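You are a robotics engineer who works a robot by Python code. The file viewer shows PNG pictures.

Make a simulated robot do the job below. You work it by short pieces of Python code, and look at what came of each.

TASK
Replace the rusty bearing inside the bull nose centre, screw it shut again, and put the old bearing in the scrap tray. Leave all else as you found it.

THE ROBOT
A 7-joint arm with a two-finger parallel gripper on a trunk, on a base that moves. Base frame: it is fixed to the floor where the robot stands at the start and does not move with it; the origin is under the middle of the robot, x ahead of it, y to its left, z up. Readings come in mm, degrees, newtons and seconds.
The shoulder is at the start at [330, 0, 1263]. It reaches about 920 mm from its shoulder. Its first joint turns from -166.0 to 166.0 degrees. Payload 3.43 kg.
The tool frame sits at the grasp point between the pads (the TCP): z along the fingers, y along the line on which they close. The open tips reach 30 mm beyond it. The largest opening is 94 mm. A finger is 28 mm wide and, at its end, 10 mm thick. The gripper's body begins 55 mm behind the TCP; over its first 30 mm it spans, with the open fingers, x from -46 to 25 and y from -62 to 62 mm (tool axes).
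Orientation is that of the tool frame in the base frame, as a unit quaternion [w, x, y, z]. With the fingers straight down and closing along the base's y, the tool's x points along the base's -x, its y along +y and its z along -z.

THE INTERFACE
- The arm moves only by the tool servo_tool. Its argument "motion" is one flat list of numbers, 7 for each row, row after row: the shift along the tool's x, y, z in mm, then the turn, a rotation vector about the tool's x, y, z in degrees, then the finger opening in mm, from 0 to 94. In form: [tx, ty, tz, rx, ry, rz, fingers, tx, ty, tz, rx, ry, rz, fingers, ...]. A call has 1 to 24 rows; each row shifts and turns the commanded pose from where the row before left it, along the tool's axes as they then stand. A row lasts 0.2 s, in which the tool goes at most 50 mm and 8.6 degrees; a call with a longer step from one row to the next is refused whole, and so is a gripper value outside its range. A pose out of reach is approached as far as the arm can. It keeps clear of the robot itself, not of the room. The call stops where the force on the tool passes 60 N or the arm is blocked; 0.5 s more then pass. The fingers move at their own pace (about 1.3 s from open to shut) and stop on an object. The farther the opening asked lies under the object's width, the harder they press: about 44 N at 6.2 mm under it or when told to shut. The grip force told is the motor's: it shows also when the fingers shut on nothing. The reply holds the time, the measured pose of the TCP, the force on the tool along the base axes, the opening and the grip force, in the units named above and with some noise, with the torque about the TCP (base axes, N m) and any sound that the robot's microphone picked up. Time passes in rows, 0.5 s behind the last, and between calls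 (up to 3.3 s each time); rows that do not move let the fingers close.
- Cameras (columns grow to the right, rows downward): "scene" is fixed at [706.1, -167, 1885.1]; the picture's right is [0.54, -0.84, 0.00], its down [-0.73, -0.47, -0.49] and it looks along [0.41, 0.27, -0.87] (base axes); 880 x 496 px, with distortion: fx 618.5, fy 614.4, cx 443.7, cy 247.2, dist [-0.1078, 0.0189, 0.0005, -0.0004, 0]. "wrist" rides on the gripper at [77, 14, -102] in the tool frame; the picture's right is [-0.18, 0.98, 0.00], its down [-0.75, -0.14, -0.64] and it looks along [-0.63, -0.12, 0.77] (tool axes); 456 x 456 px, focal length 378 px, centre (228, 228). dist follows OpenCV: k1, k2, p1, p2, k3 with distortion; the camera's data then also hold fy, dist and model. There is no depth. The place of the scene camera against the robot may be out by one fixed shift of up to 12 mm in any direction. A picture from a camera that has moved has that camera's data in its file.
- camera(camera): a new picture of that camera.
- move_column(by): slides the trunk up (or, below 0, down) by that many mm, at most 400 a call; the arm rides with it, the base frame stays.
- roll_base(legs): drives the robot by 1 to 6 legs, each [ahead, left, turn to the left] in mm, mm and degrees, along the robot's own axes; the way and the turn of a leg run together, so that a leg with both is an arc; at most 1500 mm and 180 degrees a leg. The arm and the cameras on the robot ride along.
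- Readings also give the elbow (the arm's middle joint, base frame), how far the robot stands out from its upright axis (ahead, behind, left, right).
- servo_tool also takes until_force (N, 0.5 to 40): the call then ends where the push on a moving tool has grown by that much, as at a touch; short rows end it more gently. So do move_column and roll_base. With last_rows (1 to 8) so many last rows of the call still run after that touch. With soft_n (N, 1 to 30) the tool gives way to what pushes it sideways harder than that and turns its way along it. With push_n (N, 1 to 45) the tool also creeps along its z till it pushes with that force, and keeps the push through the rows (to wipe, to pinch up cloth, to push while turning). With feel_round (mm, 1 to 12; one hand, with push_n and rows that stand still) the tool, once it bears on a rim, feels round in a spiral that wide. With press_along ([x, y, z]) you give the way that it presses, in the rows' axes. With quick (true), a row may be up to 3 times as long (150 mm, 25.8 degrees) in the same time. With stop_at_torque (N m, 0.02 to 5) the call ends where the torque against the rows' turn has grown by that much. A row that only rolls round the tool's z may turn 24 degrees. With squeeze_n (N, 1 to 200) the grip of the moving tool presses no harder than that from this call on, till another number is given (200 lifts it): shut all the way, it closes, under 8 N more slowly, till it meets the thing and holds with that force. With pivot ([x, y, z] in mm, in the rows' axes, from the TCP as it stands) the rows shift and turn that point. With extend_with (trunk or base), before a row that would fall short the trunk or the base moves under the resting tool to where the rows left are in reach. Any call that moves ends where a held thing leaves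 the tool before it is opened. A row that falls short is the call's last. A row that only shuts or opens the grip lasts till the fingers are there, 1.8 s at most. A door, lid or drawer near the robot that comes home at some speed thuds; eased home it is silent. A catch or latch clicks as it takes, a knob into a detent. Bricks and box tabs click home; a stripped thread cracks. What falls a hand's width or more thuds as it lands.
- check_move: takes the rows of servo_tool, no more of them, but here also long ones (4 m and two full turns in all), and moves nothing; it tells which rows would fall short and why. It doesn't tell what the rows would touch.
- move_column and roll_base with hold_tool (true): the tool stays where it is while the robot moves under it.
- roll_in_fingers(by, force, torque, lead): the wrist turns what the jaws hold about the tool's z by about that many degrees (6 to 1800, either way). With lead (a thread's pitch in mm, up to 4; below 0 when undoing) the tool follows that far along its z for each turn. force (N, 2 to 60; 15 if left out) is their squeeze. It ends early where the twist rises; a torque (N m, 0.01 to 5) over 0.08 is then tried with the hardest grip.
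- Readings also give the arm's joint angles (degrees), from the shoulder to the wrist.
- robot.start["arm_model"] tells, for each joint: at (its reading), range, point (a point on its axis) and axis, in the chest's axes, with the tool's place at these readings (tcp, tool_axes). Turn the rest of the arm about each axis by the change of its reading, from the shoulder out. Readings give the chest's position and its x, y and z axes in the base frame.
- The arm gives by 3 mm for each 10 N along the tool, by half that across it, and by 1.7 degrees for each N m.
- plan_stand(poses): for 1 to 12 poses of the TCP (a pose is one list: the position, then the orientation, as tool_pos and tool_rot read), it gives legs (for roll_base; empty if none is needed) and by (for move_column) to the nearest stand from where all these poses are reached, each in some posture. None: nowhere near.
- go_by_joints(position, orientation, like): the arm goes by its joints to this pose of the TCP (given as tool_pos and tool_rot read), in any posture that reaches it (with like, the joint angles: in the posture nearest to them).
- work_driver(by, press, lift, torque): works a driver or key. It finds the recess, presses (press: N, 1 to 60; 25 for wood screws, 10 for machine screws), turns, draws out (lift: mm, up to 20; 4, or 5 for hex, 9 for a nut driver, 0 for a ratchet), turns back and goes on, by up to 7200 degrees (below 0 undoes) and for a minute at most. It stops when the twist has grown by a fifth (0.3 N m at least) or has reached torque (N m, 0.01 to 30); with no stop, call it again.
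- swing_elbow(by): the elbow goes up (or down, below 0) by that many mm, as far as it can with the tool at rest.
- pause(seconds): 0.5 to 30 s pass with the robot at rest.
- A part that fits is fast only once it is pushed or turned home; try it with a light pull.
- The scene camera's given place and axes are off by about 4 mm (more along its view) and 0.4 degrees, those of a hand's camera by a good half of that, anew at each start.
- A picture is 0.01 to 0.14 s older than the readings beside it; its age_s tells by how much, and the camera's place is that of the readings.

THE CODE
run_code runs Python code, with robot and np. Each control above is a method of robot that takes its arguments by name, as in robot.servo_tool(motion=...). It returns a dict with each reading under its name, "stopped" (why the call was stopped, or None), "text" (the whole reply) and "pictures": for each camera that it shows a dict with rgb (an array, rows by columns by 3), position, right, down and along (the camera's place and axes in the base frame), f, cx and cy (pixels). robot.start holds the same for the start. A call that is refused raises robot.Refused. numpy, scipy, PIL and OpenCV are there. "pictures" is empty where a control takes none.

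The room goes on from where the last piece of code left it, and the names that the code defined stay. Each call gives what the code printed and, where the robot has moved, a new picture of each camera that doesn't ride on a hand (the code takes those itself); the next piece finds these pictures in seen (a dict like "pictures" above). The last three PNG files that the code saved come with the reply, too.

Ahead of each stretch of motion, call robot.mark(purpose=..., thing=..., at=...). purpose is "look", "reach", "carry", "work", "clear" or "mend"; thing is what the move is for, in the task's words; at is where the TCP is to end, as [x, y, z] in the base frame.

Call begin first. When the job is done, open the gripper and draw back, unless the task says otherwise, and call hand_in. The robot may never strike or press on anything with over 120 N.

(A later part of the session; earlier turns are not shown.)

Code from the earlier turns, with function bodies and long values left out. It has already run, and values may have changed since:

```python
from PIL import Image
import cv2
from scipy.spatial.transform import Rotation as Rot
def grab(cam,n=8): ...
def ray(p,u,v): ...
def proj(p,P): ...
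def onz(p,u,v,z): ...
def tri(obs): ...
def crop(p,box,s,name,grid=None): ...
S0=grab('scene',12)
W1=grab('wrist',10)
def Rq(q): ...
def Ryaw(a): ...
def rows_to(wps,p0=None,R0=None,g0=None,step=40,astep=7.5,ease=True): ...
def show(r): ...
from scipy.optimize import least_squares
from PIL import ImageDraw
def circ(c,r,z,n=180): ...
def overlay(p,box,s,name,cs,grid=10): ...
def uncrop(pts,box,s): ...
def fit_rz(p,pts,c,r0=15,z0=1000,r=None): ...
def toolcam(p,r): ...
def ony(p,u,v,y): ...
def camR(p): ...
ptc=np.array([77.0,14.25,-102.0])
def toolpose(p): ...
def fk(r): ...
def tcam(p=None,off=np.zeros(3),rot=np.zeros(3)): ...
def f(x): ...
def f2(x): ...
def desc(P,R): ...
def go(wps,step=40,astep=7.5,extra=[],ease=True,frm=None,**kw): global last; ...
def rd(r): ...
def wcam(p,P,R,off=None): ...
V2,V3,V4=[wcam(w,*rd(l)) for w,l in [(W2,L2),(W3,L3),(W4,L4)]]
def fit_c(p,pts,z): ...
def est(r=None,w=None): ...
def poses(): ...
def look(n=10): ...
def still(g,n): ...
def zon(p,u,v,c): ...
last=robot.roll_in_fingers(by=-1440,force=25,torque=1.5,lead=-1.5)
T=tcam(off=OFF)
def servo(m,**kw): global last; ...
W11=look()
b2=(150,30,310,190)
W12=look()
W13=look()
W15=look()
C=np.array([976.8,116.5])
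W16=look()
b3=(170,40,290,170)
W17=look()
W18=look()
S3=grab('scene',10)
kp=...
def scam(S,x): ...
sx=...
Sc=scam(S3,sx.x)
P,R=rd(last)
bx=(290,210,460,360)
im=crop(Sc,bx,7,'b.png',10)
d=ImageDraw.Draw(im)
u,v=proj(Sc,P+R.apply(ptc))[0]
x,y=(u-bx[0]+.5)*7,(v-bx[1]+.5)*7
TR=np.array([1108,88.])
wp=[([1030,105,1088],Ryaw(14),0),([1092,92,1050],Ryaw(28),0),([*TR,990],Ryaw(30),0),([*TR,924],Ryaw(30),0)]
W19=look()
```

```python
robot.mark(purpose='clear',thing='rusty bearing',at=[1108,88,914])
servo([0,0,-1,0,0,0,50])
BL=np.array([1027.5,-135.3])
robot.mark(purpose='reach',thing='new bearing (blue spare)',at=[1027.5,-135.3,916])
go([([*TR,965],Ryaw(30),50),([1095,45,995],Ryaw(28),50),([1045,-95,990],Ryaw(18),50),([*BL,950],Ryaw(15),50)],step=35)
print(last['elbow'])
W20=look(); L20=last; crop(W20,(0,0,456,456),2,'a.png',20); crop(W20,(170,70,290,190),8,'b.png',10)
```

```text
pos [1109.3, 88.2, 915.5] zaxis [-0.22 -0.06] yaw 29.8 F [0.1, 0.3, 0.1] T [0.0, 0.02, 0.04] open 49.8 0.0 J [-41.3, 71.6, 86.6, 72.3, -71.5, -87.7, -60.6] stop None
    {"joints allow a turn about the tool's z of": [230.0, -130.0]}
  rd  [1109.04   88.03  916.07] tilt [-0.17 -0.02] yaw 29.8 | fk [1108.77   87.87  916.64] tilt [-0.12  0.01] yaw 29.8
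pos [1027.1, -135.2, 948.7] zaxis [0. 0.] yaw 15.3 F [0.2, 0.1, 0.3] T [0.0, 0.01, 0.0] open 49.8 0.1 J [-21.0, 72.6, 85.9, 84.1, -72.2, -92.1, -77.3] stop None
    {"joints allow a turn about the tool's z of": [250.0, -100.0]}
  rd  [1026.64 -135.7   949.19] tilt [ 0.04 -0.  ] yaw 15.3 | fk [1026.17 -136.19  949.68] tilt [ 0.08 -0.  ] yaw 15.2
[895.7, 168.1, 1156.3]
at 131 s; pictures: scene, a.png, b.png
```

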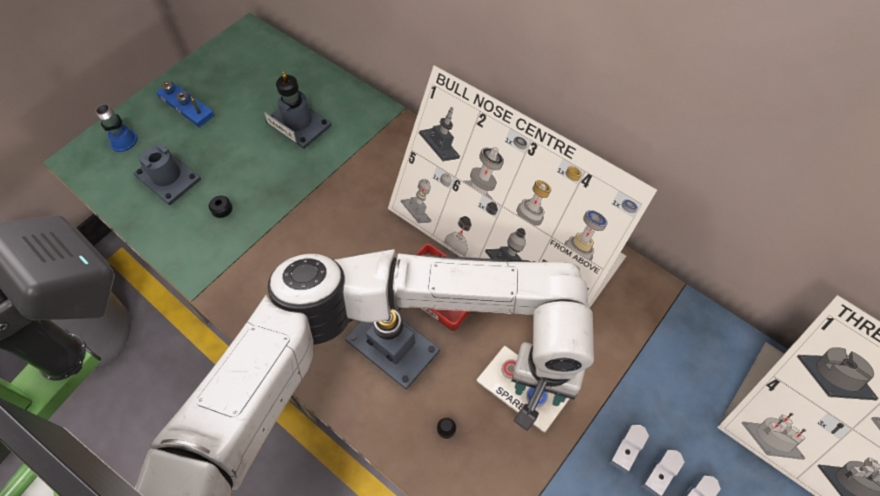

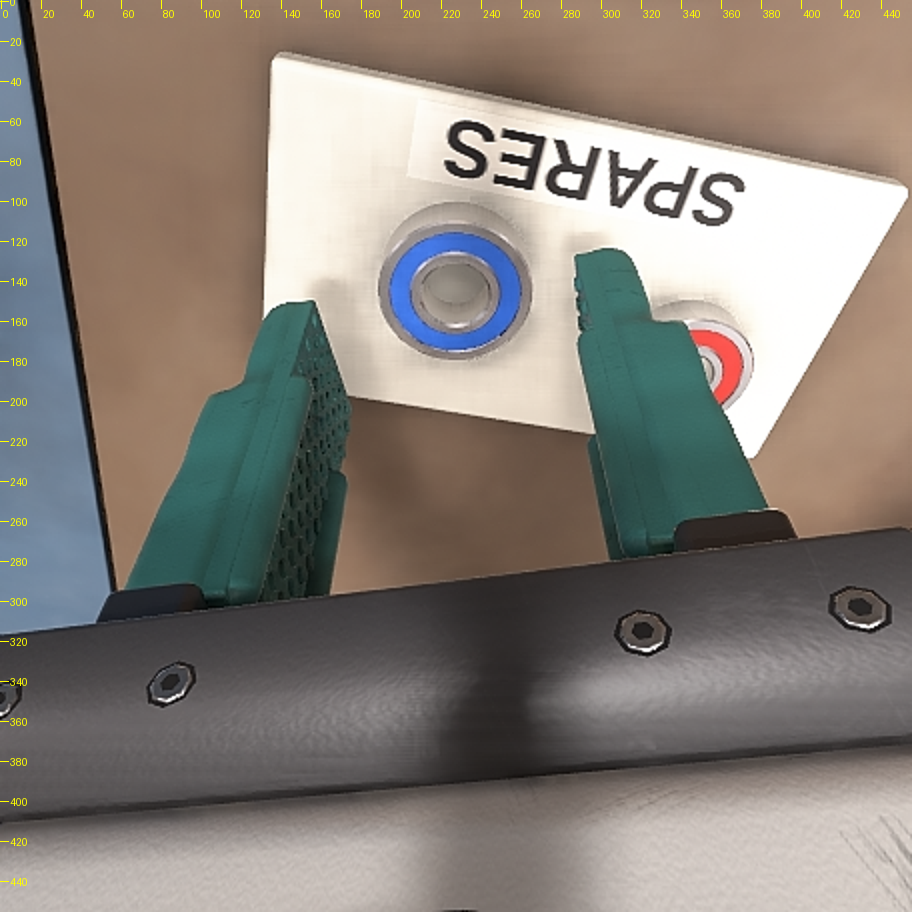

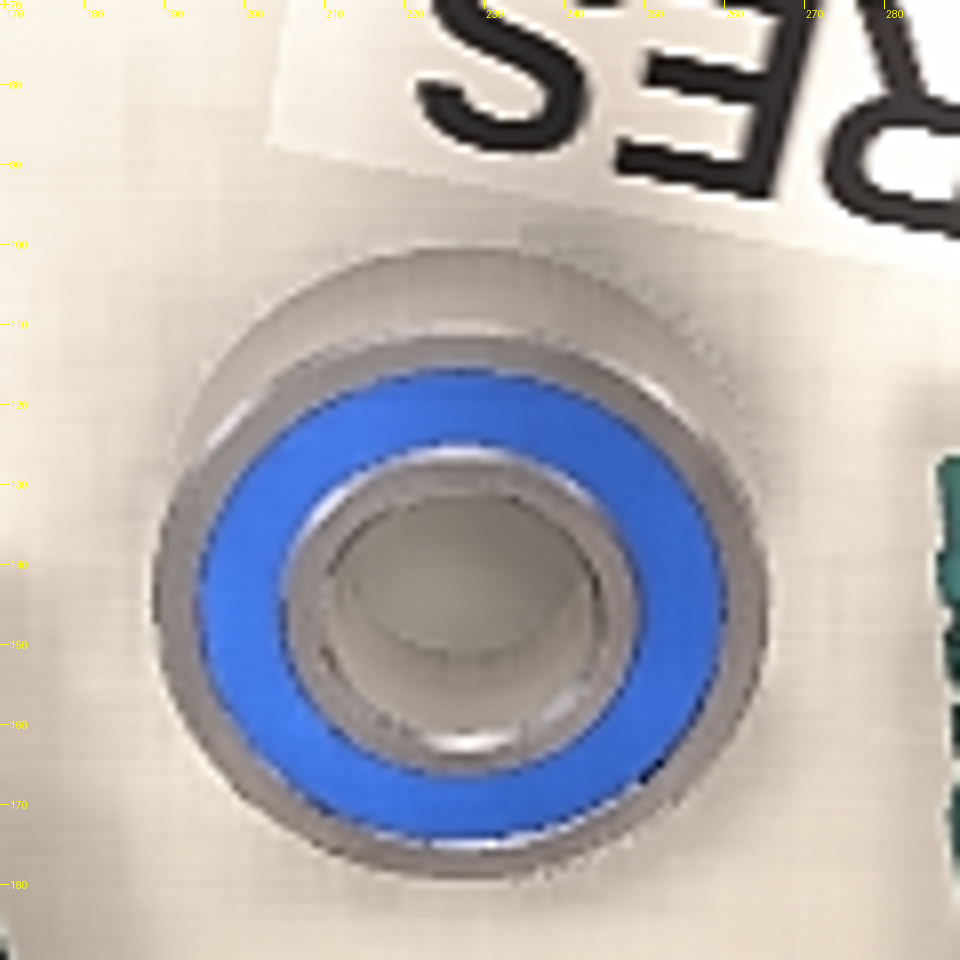

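```python
b4=(170,70,290,190)
pts=uncrop([(151,605),(770,605),(462,328),(462,880),(240,800),(682,800)],b4,8)
for z in [893,895,897]: print(z,fit_c(W20,pts,z),fit_c(W20,uncrop([(322,615),(602,615),(462,491),(462,742)],b4,8),z))
X,_=tri([(V2,50.5,191),(W20,227.2,146.2)]); print(X,_)
BL=fit_c(W20,pts,895)[0][:2]
go([([*BL,917],Ryaw(15),50)],step=14,extra=still(0,3),squeeze_n=25)
W21=look(); L21=last; crop(W21,(130,60,330,280),5,'a.png',10)
```

```text
893 (array([1031.05, -135.28,   17.77]), 0.13) (array([1030.89, -135.22,    8.06]), 0.04)
895 (array([1030.  , -135.37,   17.55]), 0.13) (array([1029.84, -135.3 ,    7.95]), 0.04)
897 (array([1028.95, -135.45,   17.32]), 0.13) (array([1028.79, -135.38,    7.85]), 0.04)
[1029.4 -135.4  893.7] [0.7, 0.7]
pos [1031.3, -135.0, 917.5] zaxis [0. 0.] yaw 14.9 F [1.3, 1.5, 3.7] T [0.01, -0.02, -0.03] open 33.5 25.7 J [-20.7, 70.1, 87.0, 81.5, -69.9, -89.9, -75.1] stop None
    {'mean force': [0.38, 0.76, 4.03], "joints allow a turn about the tool's z of": [250.0, -100.0]}
  rd  [1030.93 -135.31  918.5 ] tilt [-0.   -0.01] yaw 14.9 | fk [1030.56 -135.61  919.5 ] tilt [-0.   -0.03] yaw 14.9
at 134 s; pictures: scene, a.png
```

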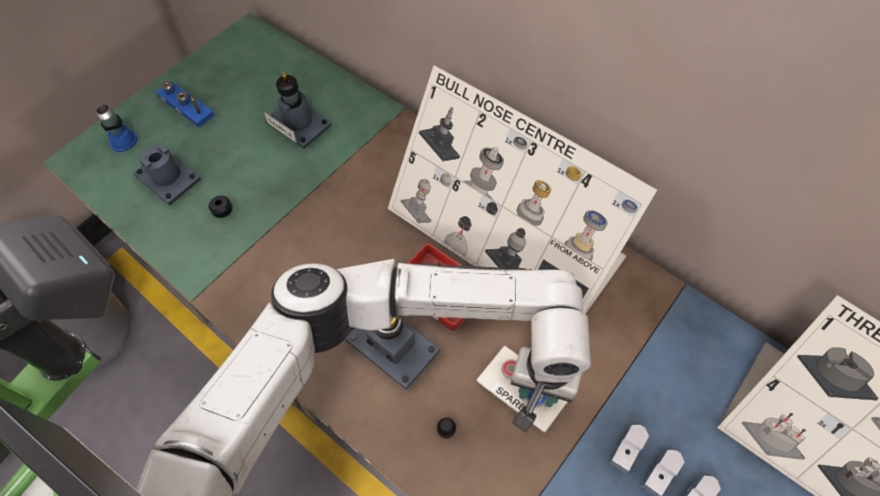

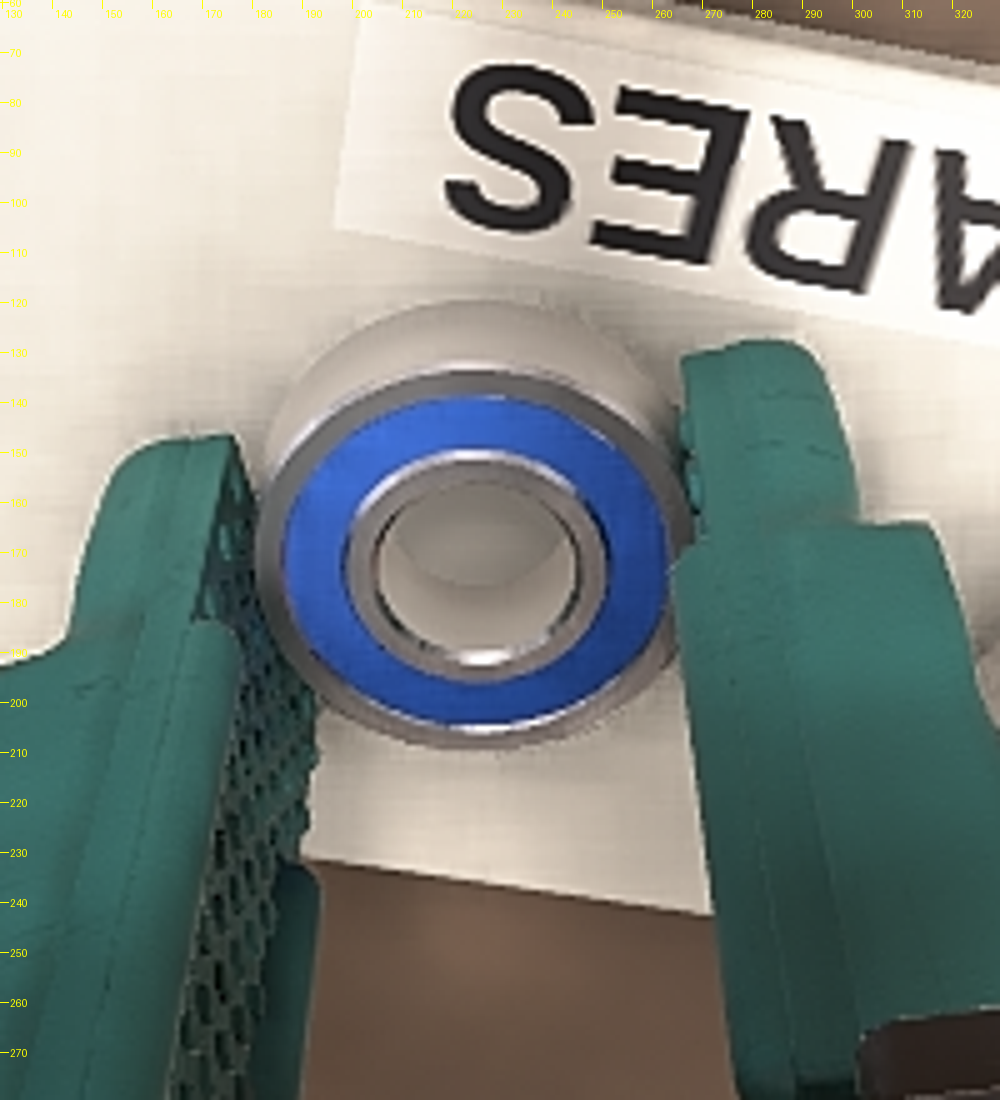

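```python
b5=(130,60,330,280)
pb=uncrop([(283,565),(671,565),(478,395),(478,728),(340,447),(615,447),(340,680),(615,680)],b5,5)
pr=uncrop([(233,600),(541,600),(387,468),(387,730)],(130,30,330,250),4)
for z in [21,22.5,24]: print('blue',z,fit_c(T,pb,z))
print('rusty',fit_c(T,pr,18.7))
robot.mark(purpose='carry',thing='new bearing (blue spare)',at=[977.3,116.5,1039])
go([([1031,-135.2,960],Ryaw(15),0),([1015,-70,1060],Ryaw(10),0),([990,50,1098],Ryaw(3),0),([977.3,116.5,1088],Ryaw(0),0)],step=32)
W22=look(); L22=last; crop(W22,(130,30,330,250),4,'a.png',10)
```

```text
blue 21 (array([ 2.98, -0.16, 14.63]), 0.07)
blue 22.5 (array([ 2.07, -0.34, 14.81]), 0.07)
blue 24 (array([ 1.16, -0.52, 14.98]), 0.08)
rusty (array([1.170e+00, 1.000e-02, 1.452e+01]), 0.02)
pos [977.1, 116.4, 1085.9] zaxis [0. 0.] yaw -0.0 F [-0.5, -0.1, -0.6] T [0.0, -0.01, -0.02] open 33.5 25.2 J [-57.9, 81.5, 77.6, 106.5, -85.1, -104.1, -47.0] stop None
    {"joints allow a turn about the tool's z of": [50.0, -120.0]}
  rd  [ 977.34  116.01 1087.06] tilt [ 0.07 -0.02] yaw 0.0 | fk [ 977.58  115.63 1088.23] tilt [ 0.15 -0.04] yaw 0.0
at 137 s; pictures: scene, a.png
```

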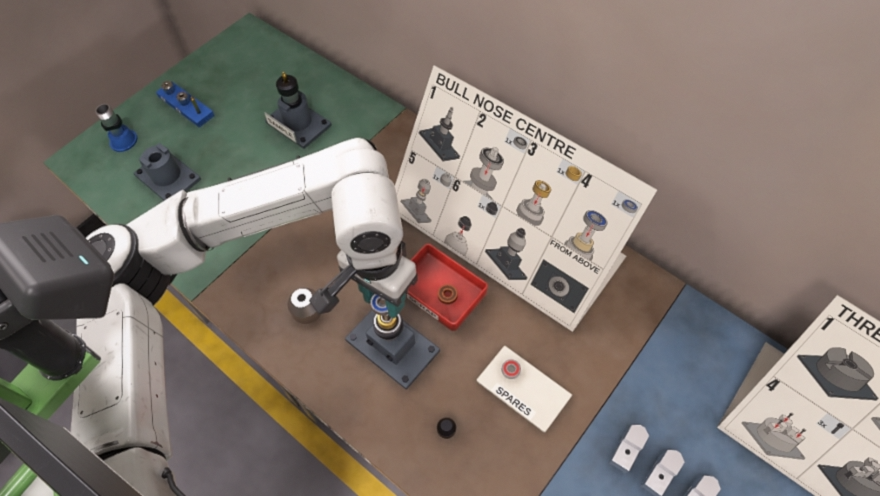

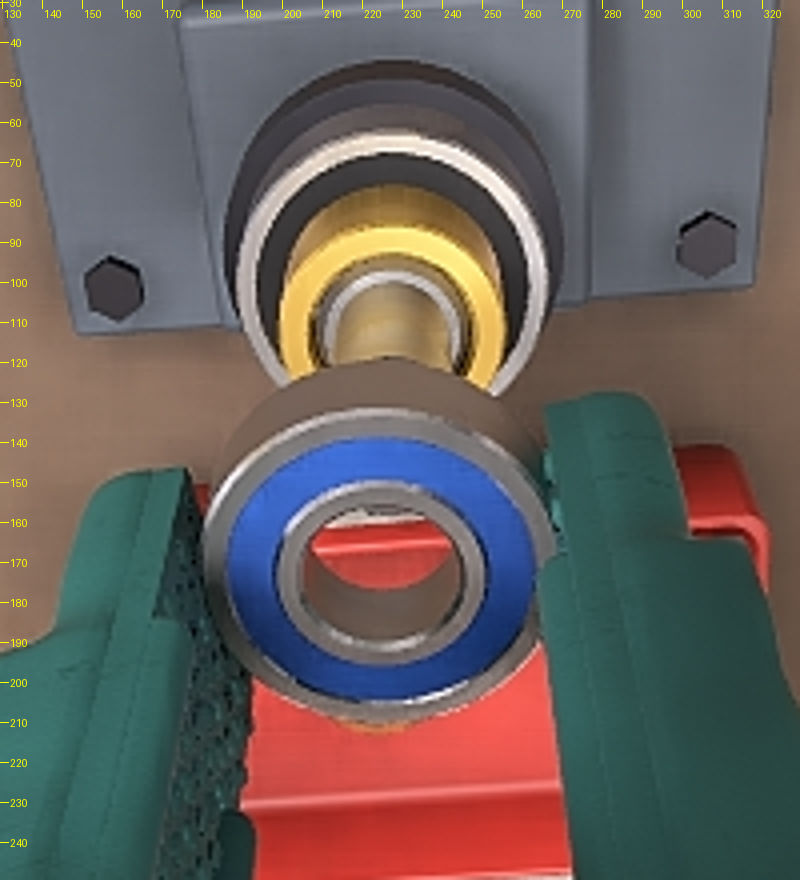

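```python
servo([0.1,0.25,4,0,0,0,0]*2+[0,0,3.5,0,0,0,0]*4,until_force=5)
W23=look(); L23=last; crop(W23,(170,110,290,230),8,'a.png',10)
```

```text
pos [978.4, 116.9, 1071.4] zaxis [0.11 0.  ] yaw 0.1 F [1.4, -0.6, 0.5] T [-0.02, -0.05, 0.0] open 33.5 25.3 J [-58.6, 82.2, 80.2, 106.8, -85.2, -101.6, -47.0] stop stopped in row 5: the force on the tool changed by as much as was asked; the commanded pose now lies on the row's line, as far along as the tool got
    {"joints allow a turn about the tool's z of": [20.0, -120.0], 'stopped in row 5': "the force on the tool changed by as much as was asked; the commanded pose now lies on the row's line, as far along as the tool got"}
  rd  [ 977.64  116.54 1071.44] tilt [0.07 0.02] yaw 0.1 | fk [ 976.88  116.18 1071.49] tilt [0.02 0.04] yaw 0.0
at 139 s; pictures: scene, a.png
```

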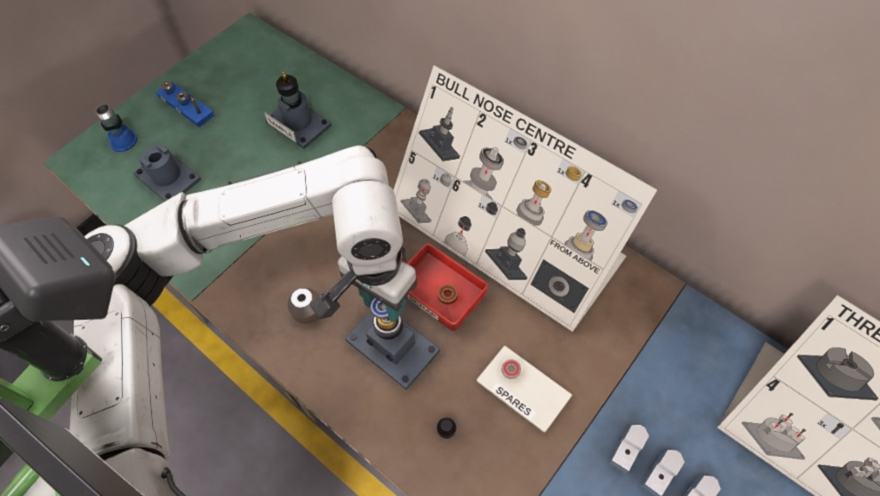

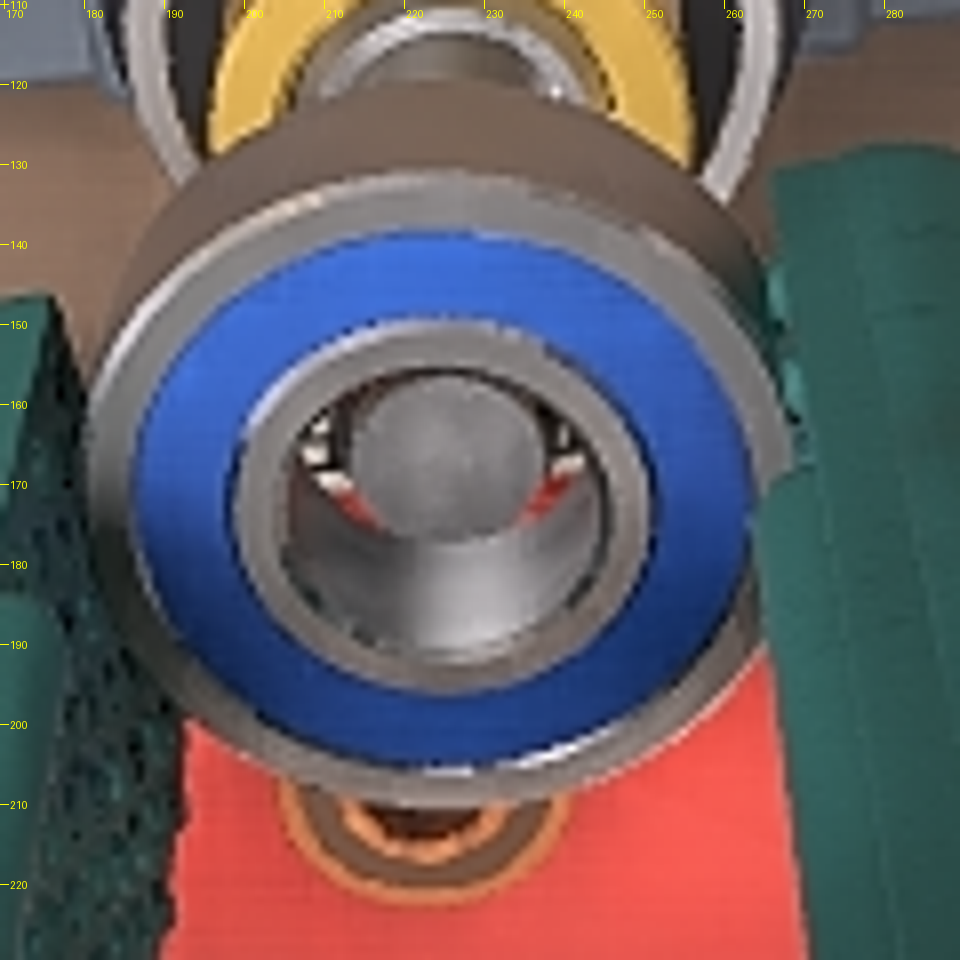

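```python
b6=(170,110,290,230)
su,sv=uncrop([(448,460)],b6,8)[0]
for z in [28,29,30,31]: print(onz(T,su,sv,z).round(2))
bore=uncrop([(280,515),(610,515),(445,366),(445,664)],b6,8)
for z in [21.5,22.5,23.5]: print(fit_c(T,bore,z))
print('W17 stud',[onz(T,*uncrop([(488,820)],b5,5)[0],z).round(2) for z in [-8,-7,-6,-5]])
print('W12 stud',[onz(T,*uncrop([(513,866)],(100,60,360,320),4)[0],z).round(2) for z in [-30,-29,-28,-27]])
print(tri([(W12,*uncrop([(513,866)],(100,60,360,320),4)[0]),(W17,*uncrop([(488,820)],b5,5)[0]),(W16,*uncrop([(438,892)],b3,8)[0]),(W11,*uncrop([(480,730)],b2,6)[0])]))
```

```text
[ 1.93 -0.18 28.  ]
[ 1.35 -0.29 29.  ]
[ 0.77 -0.41 30.  ]
[ 0.19 -0.53 31.  ]
(array([ 2.49, -0.19,  8.05]), 0.2)
(array([ 1.88, -0.31,  8.12]), 0.2)
(array([ 1.27, -0.43,  8.18]), 0.2)
W17 stud [array([ 2.34,  0.58, -8.  ]), array([ 1.54,  0.43, -7.  ]), array([ 0.74,  0.28, -6.  ]), array([-0.06,  0.13, -5.  ])]
W12 stud [array([  1.43,   0.62, -30.  ]), array([  0.38,   0.43, -29.  ]), array([ -0.68,   0.23, -28.  ]), array([ -1.74,   0.03, -27.  ])]
(array([ 978.9,  116.3, 1038.6]), [0.2, 0.3, 0.1, 0.4])
at 139 s; pictures: none, as the robot has not moved
```

```python
servo([-0.8,0,0.3,0,0,0,0]+[0,0,1.5,0,0,0,0]*8+[0,0,3,0,0,0,0]*6+[0,0,1.2,0,0,0,0]*7,until_force=8)
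W24=look(); L24=last; crop(W24,(170,110,290,250),7,'a.png',10)
```

```text
pos [980.2, 116.3, 1056.9] zaxis [ 0.69 -0.23] yaw 0.2 F [4.4, -1.7, -1.2] T [-0.07, -0.1, -0.04] open 33.5 25.7 J [-59.1, 81.9, 82.5, 106.9, -84.0, -98.9, -46.7] stop stopped in row 12: the force on the tool changed by as much as was asked; the commanded pose now lies on the row's line, as far along as the tool got
    {"joints allow a turn about the tool's z of": [30.0, -120.0], 'stopped in row 12': "the force on the tool changed by as much as was asked; the commanded pose now lies on the row's line, as far along as the tool got"}
  rd  [ 979.15  116.17 1057.55] tilt [ 0.67 -0.21] yaw 0.1 | fk [ 978.1   116.03 1058.2 ] tilt [ 0.64 -0.19] yaw 0.0
at 142 s; pictures: scene, a.png
```

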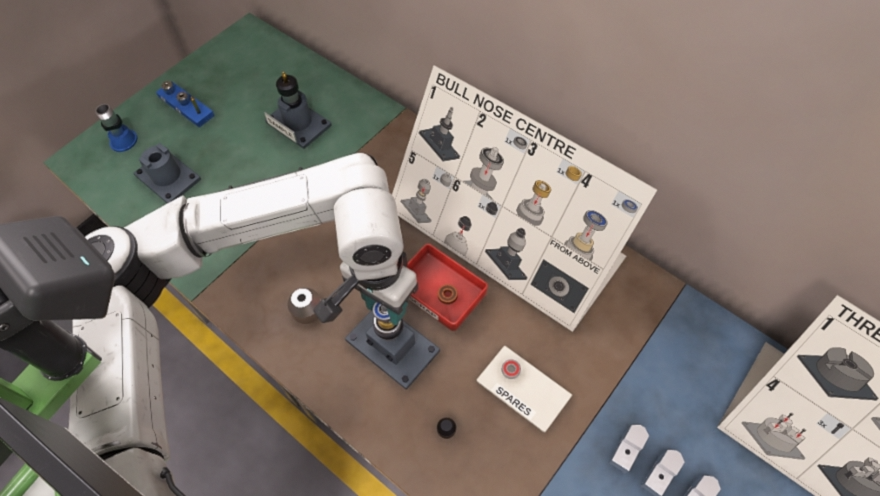

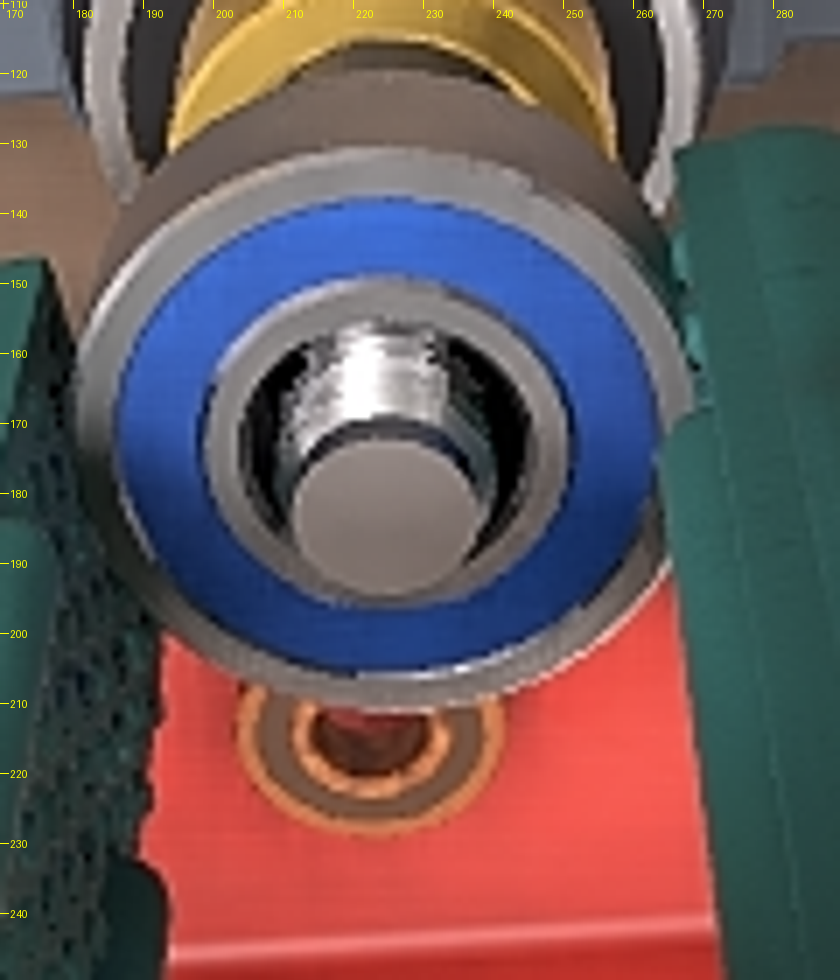

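```python
servo([-1.0,-0.35,0.5,0,0,0,0]+[0,0,2,0,0,0,0]*7+[0,0,1.2,0,0,0,0]*10,until_force=12)
W25=look(); L25=last; crop(W25,(130,60,330,280),5,'a.png',10)
```

```text
pos [979.9, 116.8, 1036.0] zaxis [-0.11 -0.23] yaw 0.1 F [1.1, 0.4, 1.1] T [-0.02, -0.03, -0.01] open 33.8 25.5 J [-59.0, 80.0, 84.2, 106.2, -82.0, -98.3, -46.1] stop stopped in row 18: the force on the tool changed by as much as was asked; the commanded pose now lies on the row's line, as far along as the tool got
    {"joints allow a turn about the tool's z of": [80.0, -130.0], 'stopped in row 18': "the force on the tool changed by as much as was asked; the commanded pose now lies on the row's line, as far along as the tool got"}
  rd  [ 979.32  116.45 1036.54] tilt [-0.09 -0.14] yaw 0.1 | fk [ 978.73  116.1  1037.09] tilt [-0.06 -0.04] yaw 0.1
at 146 s; pictures: scene, a.png
```

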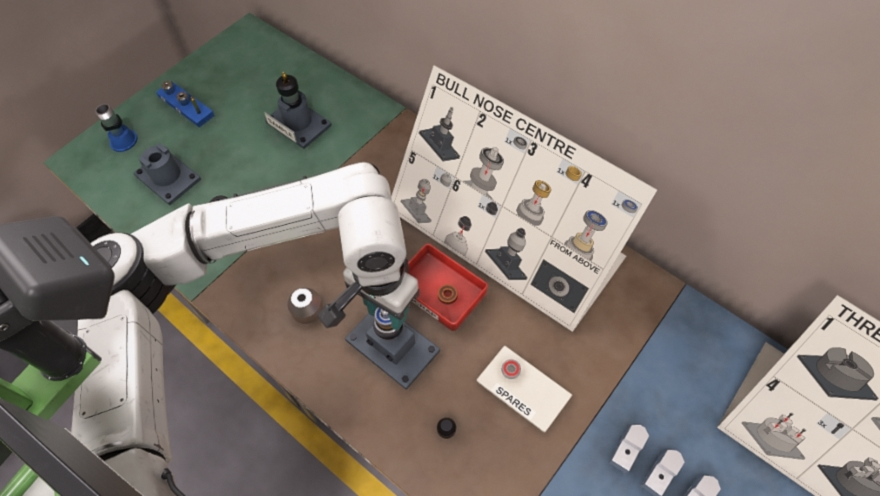

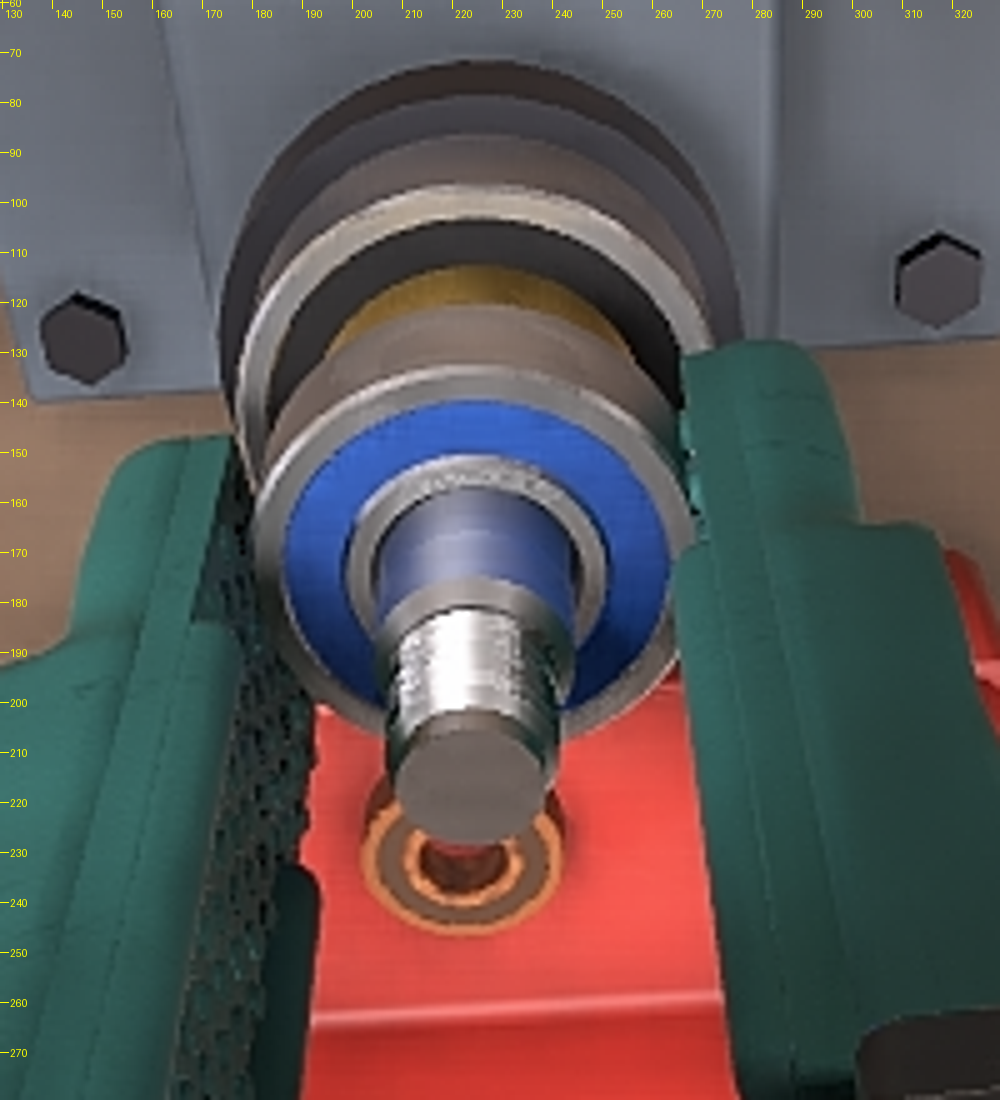

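```python
robot.mark(purpose='clear',thing='new bearing (blue spare)',at=[979,116.5,1085])
servo([0,0,0,0,0,0,52])
W26=look(); crop(W26,(130,60,330,280),4,'a.png',10)
robot.mark(purpose='reach',thing='bull nose',at=[949.6,284.4,913])
go([([979,116.5,1084],Ryaw(0),56),([970,175,1088],Ryaw(4),78),([956,260,1045],Ryaw(12),78),([949.6,284.4,985],Ryaw(15),78),([949.6,284.4,914],Ryaw(15),78)],step=28)
W27=look(); L27=last
Image.fromarray(np.hstack([W15['rgb'][80:310,90:370],W27['rgb'][80:310,90:370]])).resize((1680,690),Image.BICUBIC).save('b.png')
```

```text
pos [978.0, 117.1, 1035.2] zaxis [-0.11 -0.23] yaw 0.1 F [-1.1, -0.2, 0.5] T [0.0, 0.02, 0.02] open 51.6 0.1 J [-59.2, 80.0, 84.2, 106.4, -82.0, -98.3, -46.2] stop None
    {'mean force': [0.46, -0.05, 0.6], "joints allow a turn about the tool's z of": [80.0, -130.0]}
  rd  [ 977.92  116.99 1036.27] tilt [-0.07 -0.14] yaw 0.1 | fk [ 977.83  116.88 1037.33] tilt [-0.02 -0.04] yaw 0.2
pos [952.1, 283.5, 913.5] zaxis [0.1  0.13] yaw 14.8 F [-0.4, -0.1, 0.1] T [0.01, 0.02, 0.0] open 78.4 0.1 J [-80.3, 71.4, 94.0, 98.0, -71.0, -88.7, -33.3] stop None
    {"joints allow a turn about the tool's z of": [160.0, -150.0]}
  rd  [951.26 283.31 914.27] tilt [0.1  0.06] yaw 14.8 | fk [950.42 283.12 915.03] tilt [ 0.11 -0.01] yaw 14.8
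at 150 s; pictures: scene, a.png, b.png
```

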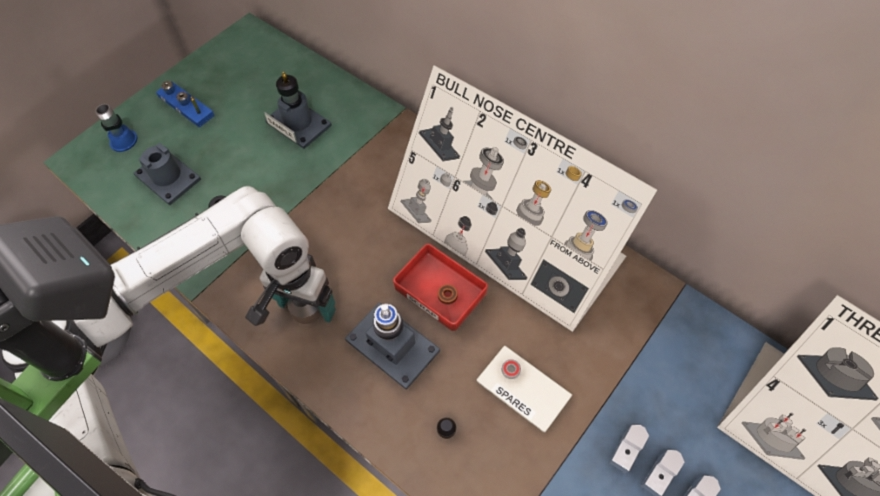

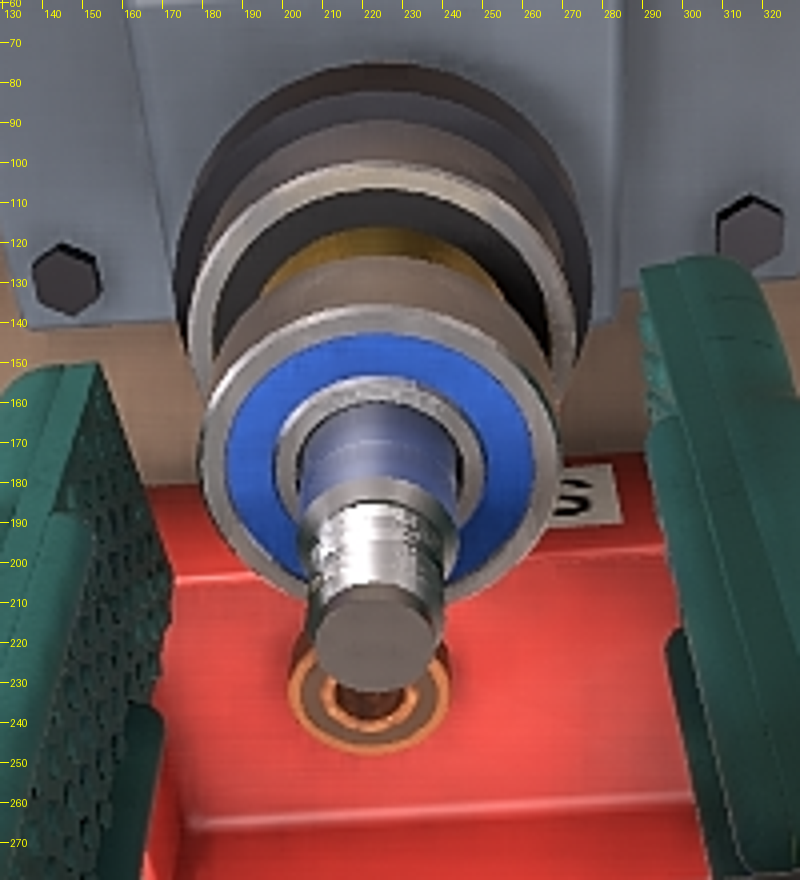

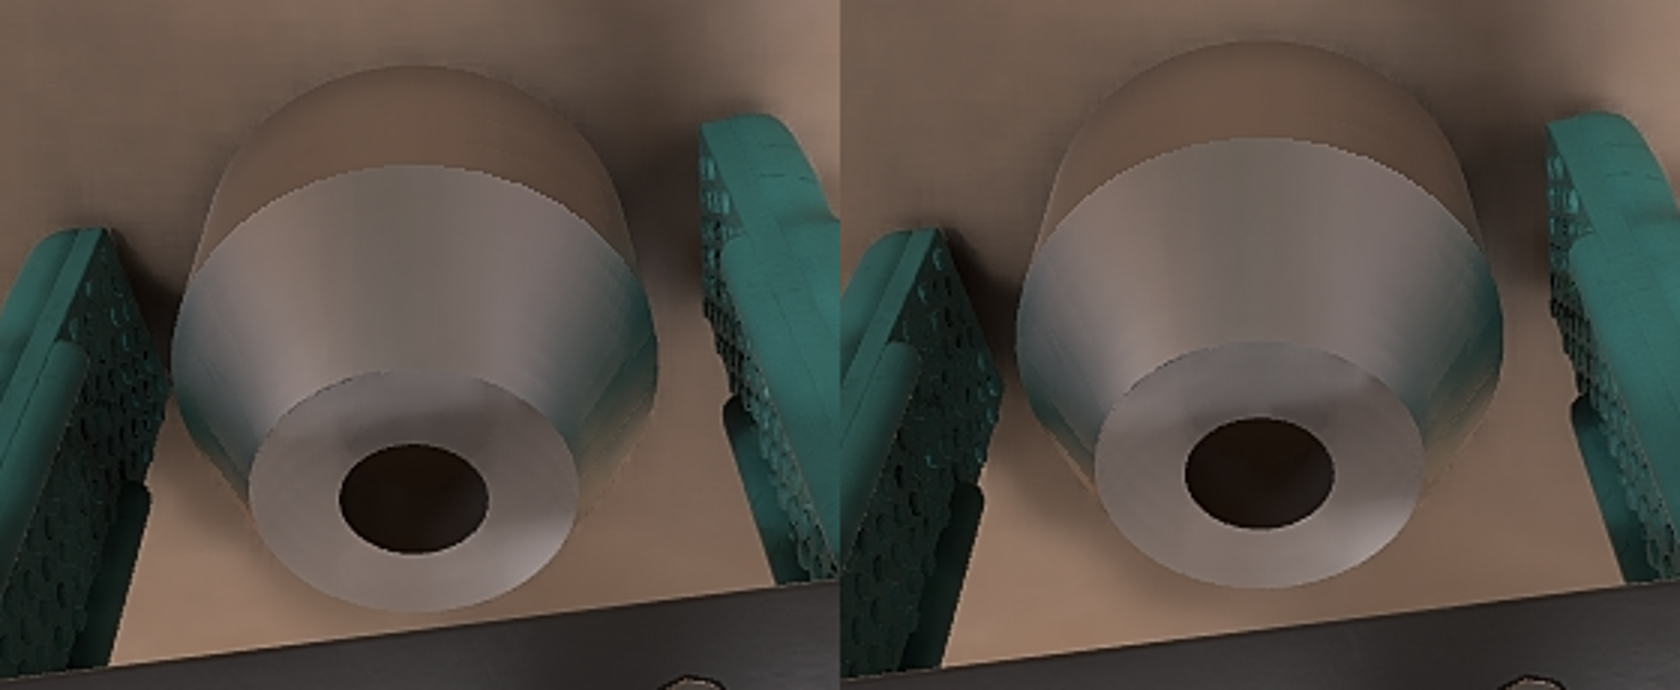

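```python
servo([1.6,1.1,1.0,0,0,0,0]+still(0,3),squeeze_n=35)
W28=look(); L28=last
Image.fromarray(np.hstack([W13['rgb'][80:310,130:330],W28['rgb'][80:310,130:330]])).resize((1600,920),Image.BICUBIC).save('b.png')
```

```text
pos [950.3, 285.1, 912.0] zaxis [0. 0.] yaw 14.7 F [0.2, -1.0, -0.2] T [0.05, -0.05, 0.0] open 57.7 35.2 J [-80.7, 71.3, 94.1, 98.2, -70.9, -88.7, -33.0] stop None
    {'mean force': [0.04, 0.0, 0.08], "joints allow a turn about the tool's z of": [160.0, -150.0]}
  rd  [949.77 285.16 912.47] tilt [ 0.04 -0.01] yaw 14.7 | fk [949.23 285.21 912.93] tilt [ 0.09 -0.02] yaw 14.7
at 152 s; pictures: scene, b.png
```

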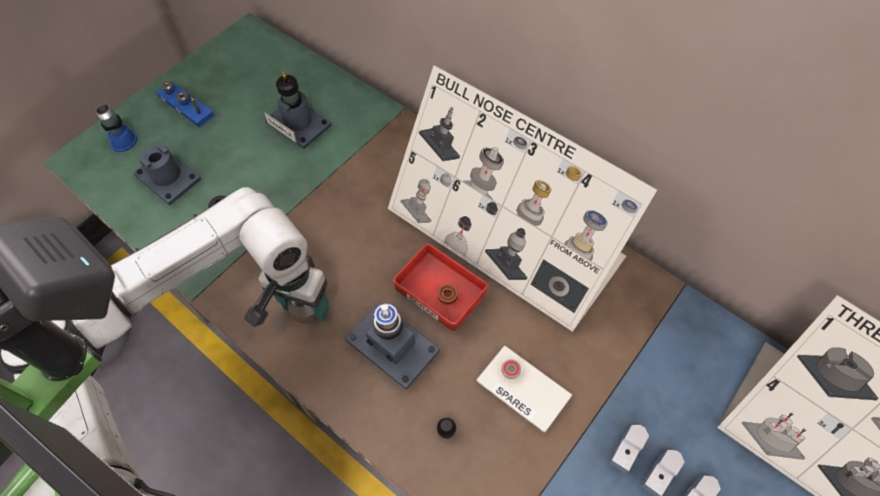

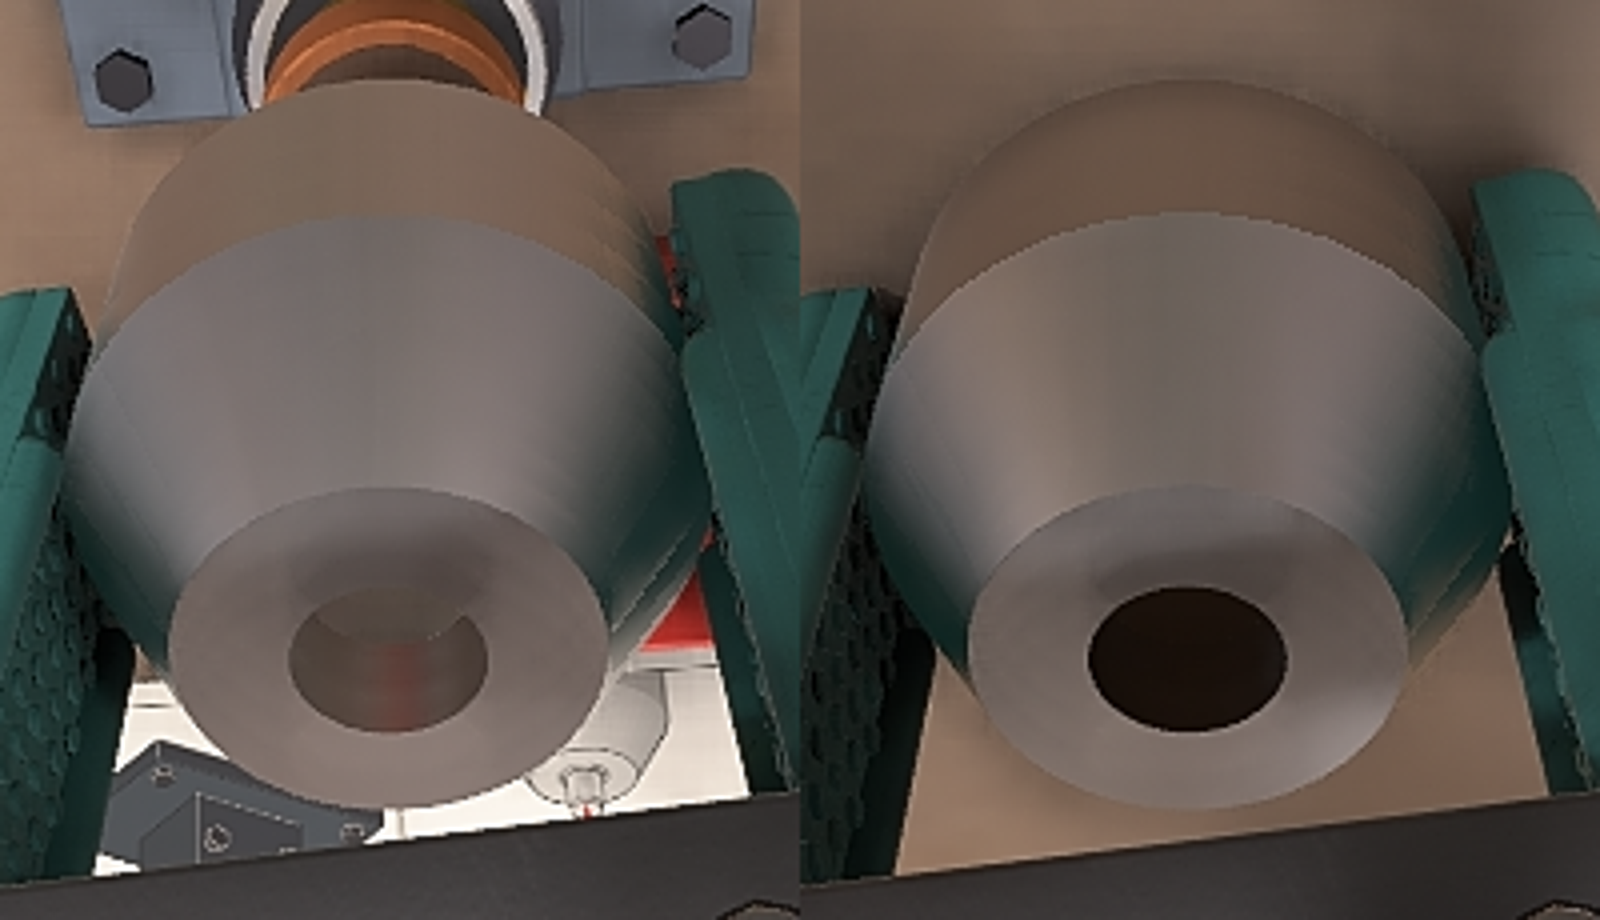

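```python
robot.mark(purpose='carry',thing='bull nose',at=[975.9,116.4,1013])
go([([949.8,285,975],Ryaw(15),0),([956,255,1060],Ryaw(11),0),([970,180,1097],Ryaw(4),0),([975.9,116.4,1095],Ryaw(0),0)],step=30)
W29=look(); L29=last
Image.fromarray(np.hstack([W13['rgb'][0:130,130:330],W29['rgb'][0:130,130:330]])).resize((1600,520),Image.BICUBIC).save('b.png')
def shift(A,B,box,m=10):
    a=cv2.cvtColor(A['rgb'],cv2.COLOR_RGB2GRAY).astype(np.float32); b=cv2.cvtColor(B['rgb'],cv2.COLOR_RGB2GRAY).astype(np.float32)
    r=cv2.matchTemplate(b[box[1]-m:box[3]+m,box[0]-m:box[2]+m],a[box[1]:box[3],box[0]:box[2]],cv2.TM_CCOEFF_NORMED)
    j,i=np.unravel_index(r.argmax(),r.shape); i=min(max(i,1),2*m-1); j=min(max(j,1),2*m-1); sp=lambda l,c,h:0.5*(l-h)/(l-2*c+h)
    return round(i-m+sp(*r[j,i-1:i+2]),2),round(j-m+sp(*r[j-1:j+2,i]),2),round(float(r.max()),2)
print(shift(W13,W29,(185,40,275,74)),shift(W13,W29,(148,88,172,112)),shift(W13,W29,(294,76,318,100)),shift(W13,W29,(16,146,64,188)))
```

```text
pos [976.1, 116.4, 1096.0] zaxis [0.11 0.  ] yaw 0.1 F [-0.1, 0.1, -5.1] T [0.0, 0.01, 0.04] open 57.7 34.7 J [-57.6, 81.3, 75.6, 106.8, -85.4, -106.0, -47.5] stop None
    {"joints allow a turn about the tool's z of": [30.0, -120.0]}
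  rd  [ 976.65  115.76 1096.46] tilt [ 0.2  -0.02] yaw 0.1 | fk [ 977.21  115.12 1096.93] tilt [ 0.28 -0.03] yaw 0.2
(np.float64(-0.45), np.float64(-1.32), 0.93) (np.float64(-0.17), np.float64(-1.32), 0.9) (np.float64(-0.7), np.float64(-0.77), 0.88) (np.float64(-0.65), np.float64(-2.06), 0.94)
at 155 s; pictures: scene, b.png
```

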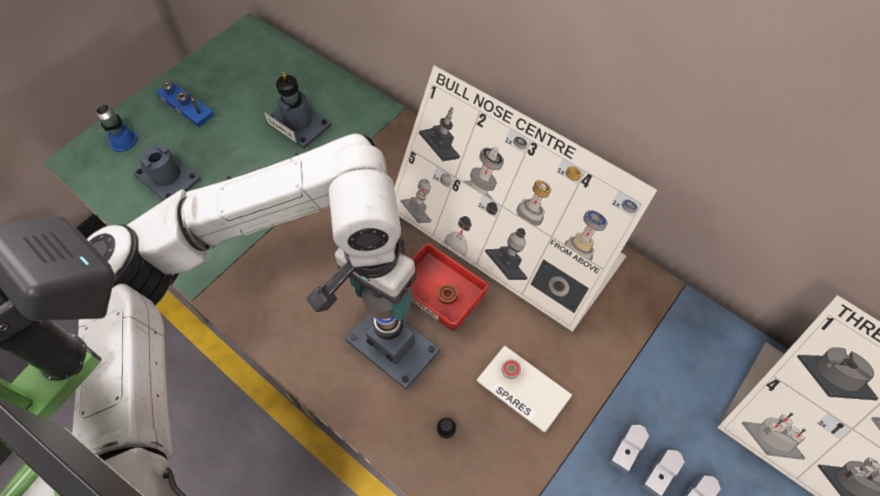

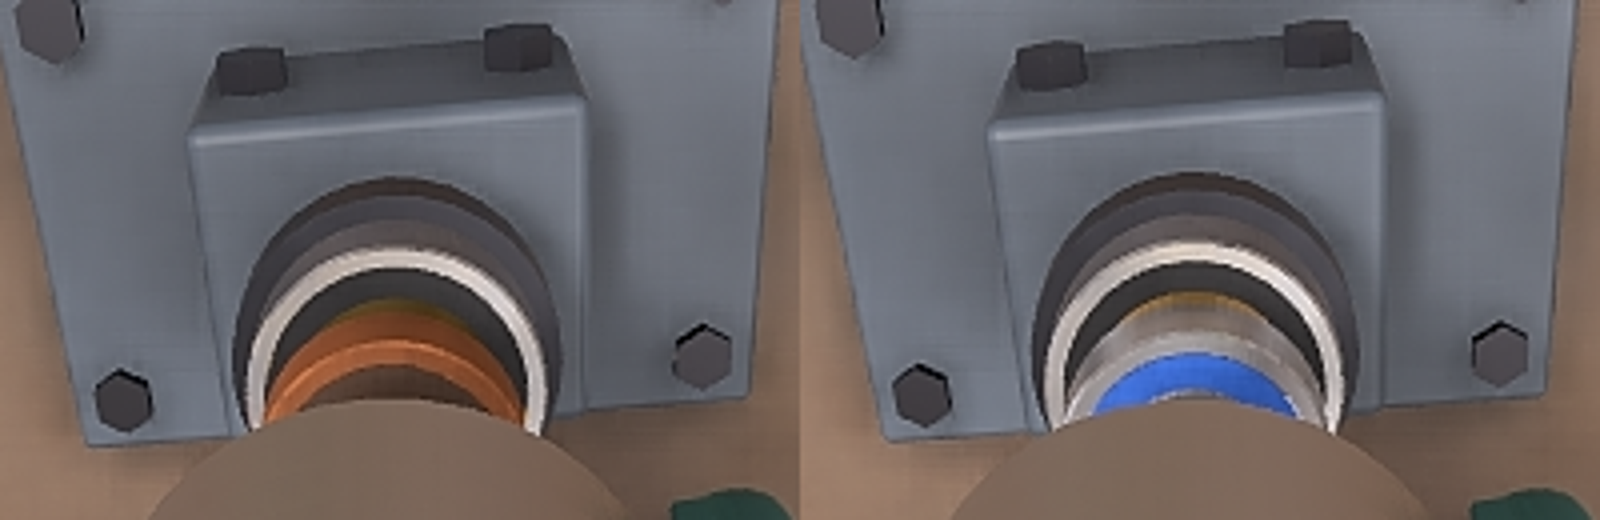

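```python
servo([0,-0.1,10,0,0,0,0]+[0,-0.1,16,0,0,0,0]+[0,0,16,0,0,0,0]+[0,0,10,0,0,0,0]+[0,0,2.2,0,0,0,0]*13+[0,0,1.4,0,0,0,0]*7,until_force=12)
W30=look(); L30=last
Image.fromarray(np.hstack([W12['rgb'][60:310,130:330],W30['rgb'][60:310,130:330]])).resize((1600,1000),Image.BICUBIC).save('b.png')
```

```text
pos [976.2, 115.2, 1013.1] zaxis [0.11 0.  ] yaw 0.1 F [0.0, -0.1, -5.2] T [0.0, -0.02, 0.0] open 57.7 35.4 J [-59.7, 78.4, 86.3, 106.9, -79.8, -96.6, -46.3] stop stopped in row 24: the force on the tool changed by as much as was asked; the commanded pose now lies on the row's line, as far along as the tool got
    {"joints allow a turn about the tool's z of": [100.0, -130.0], 'stopped in row 24': "the force on the tool changed by as much as was asked; the commanded pose now lies on the row's line, as far along as the tool got"}
  rd  [ 976.42  115.2  1013.27] tilt [ 0.18 -0.05] yaw 0.1 | fk [ 976.65  115.2  1013.44] tilt [ 0.24 -0.1 ] yaw 0.2
at 161 s; pictures: scene, b.png
```

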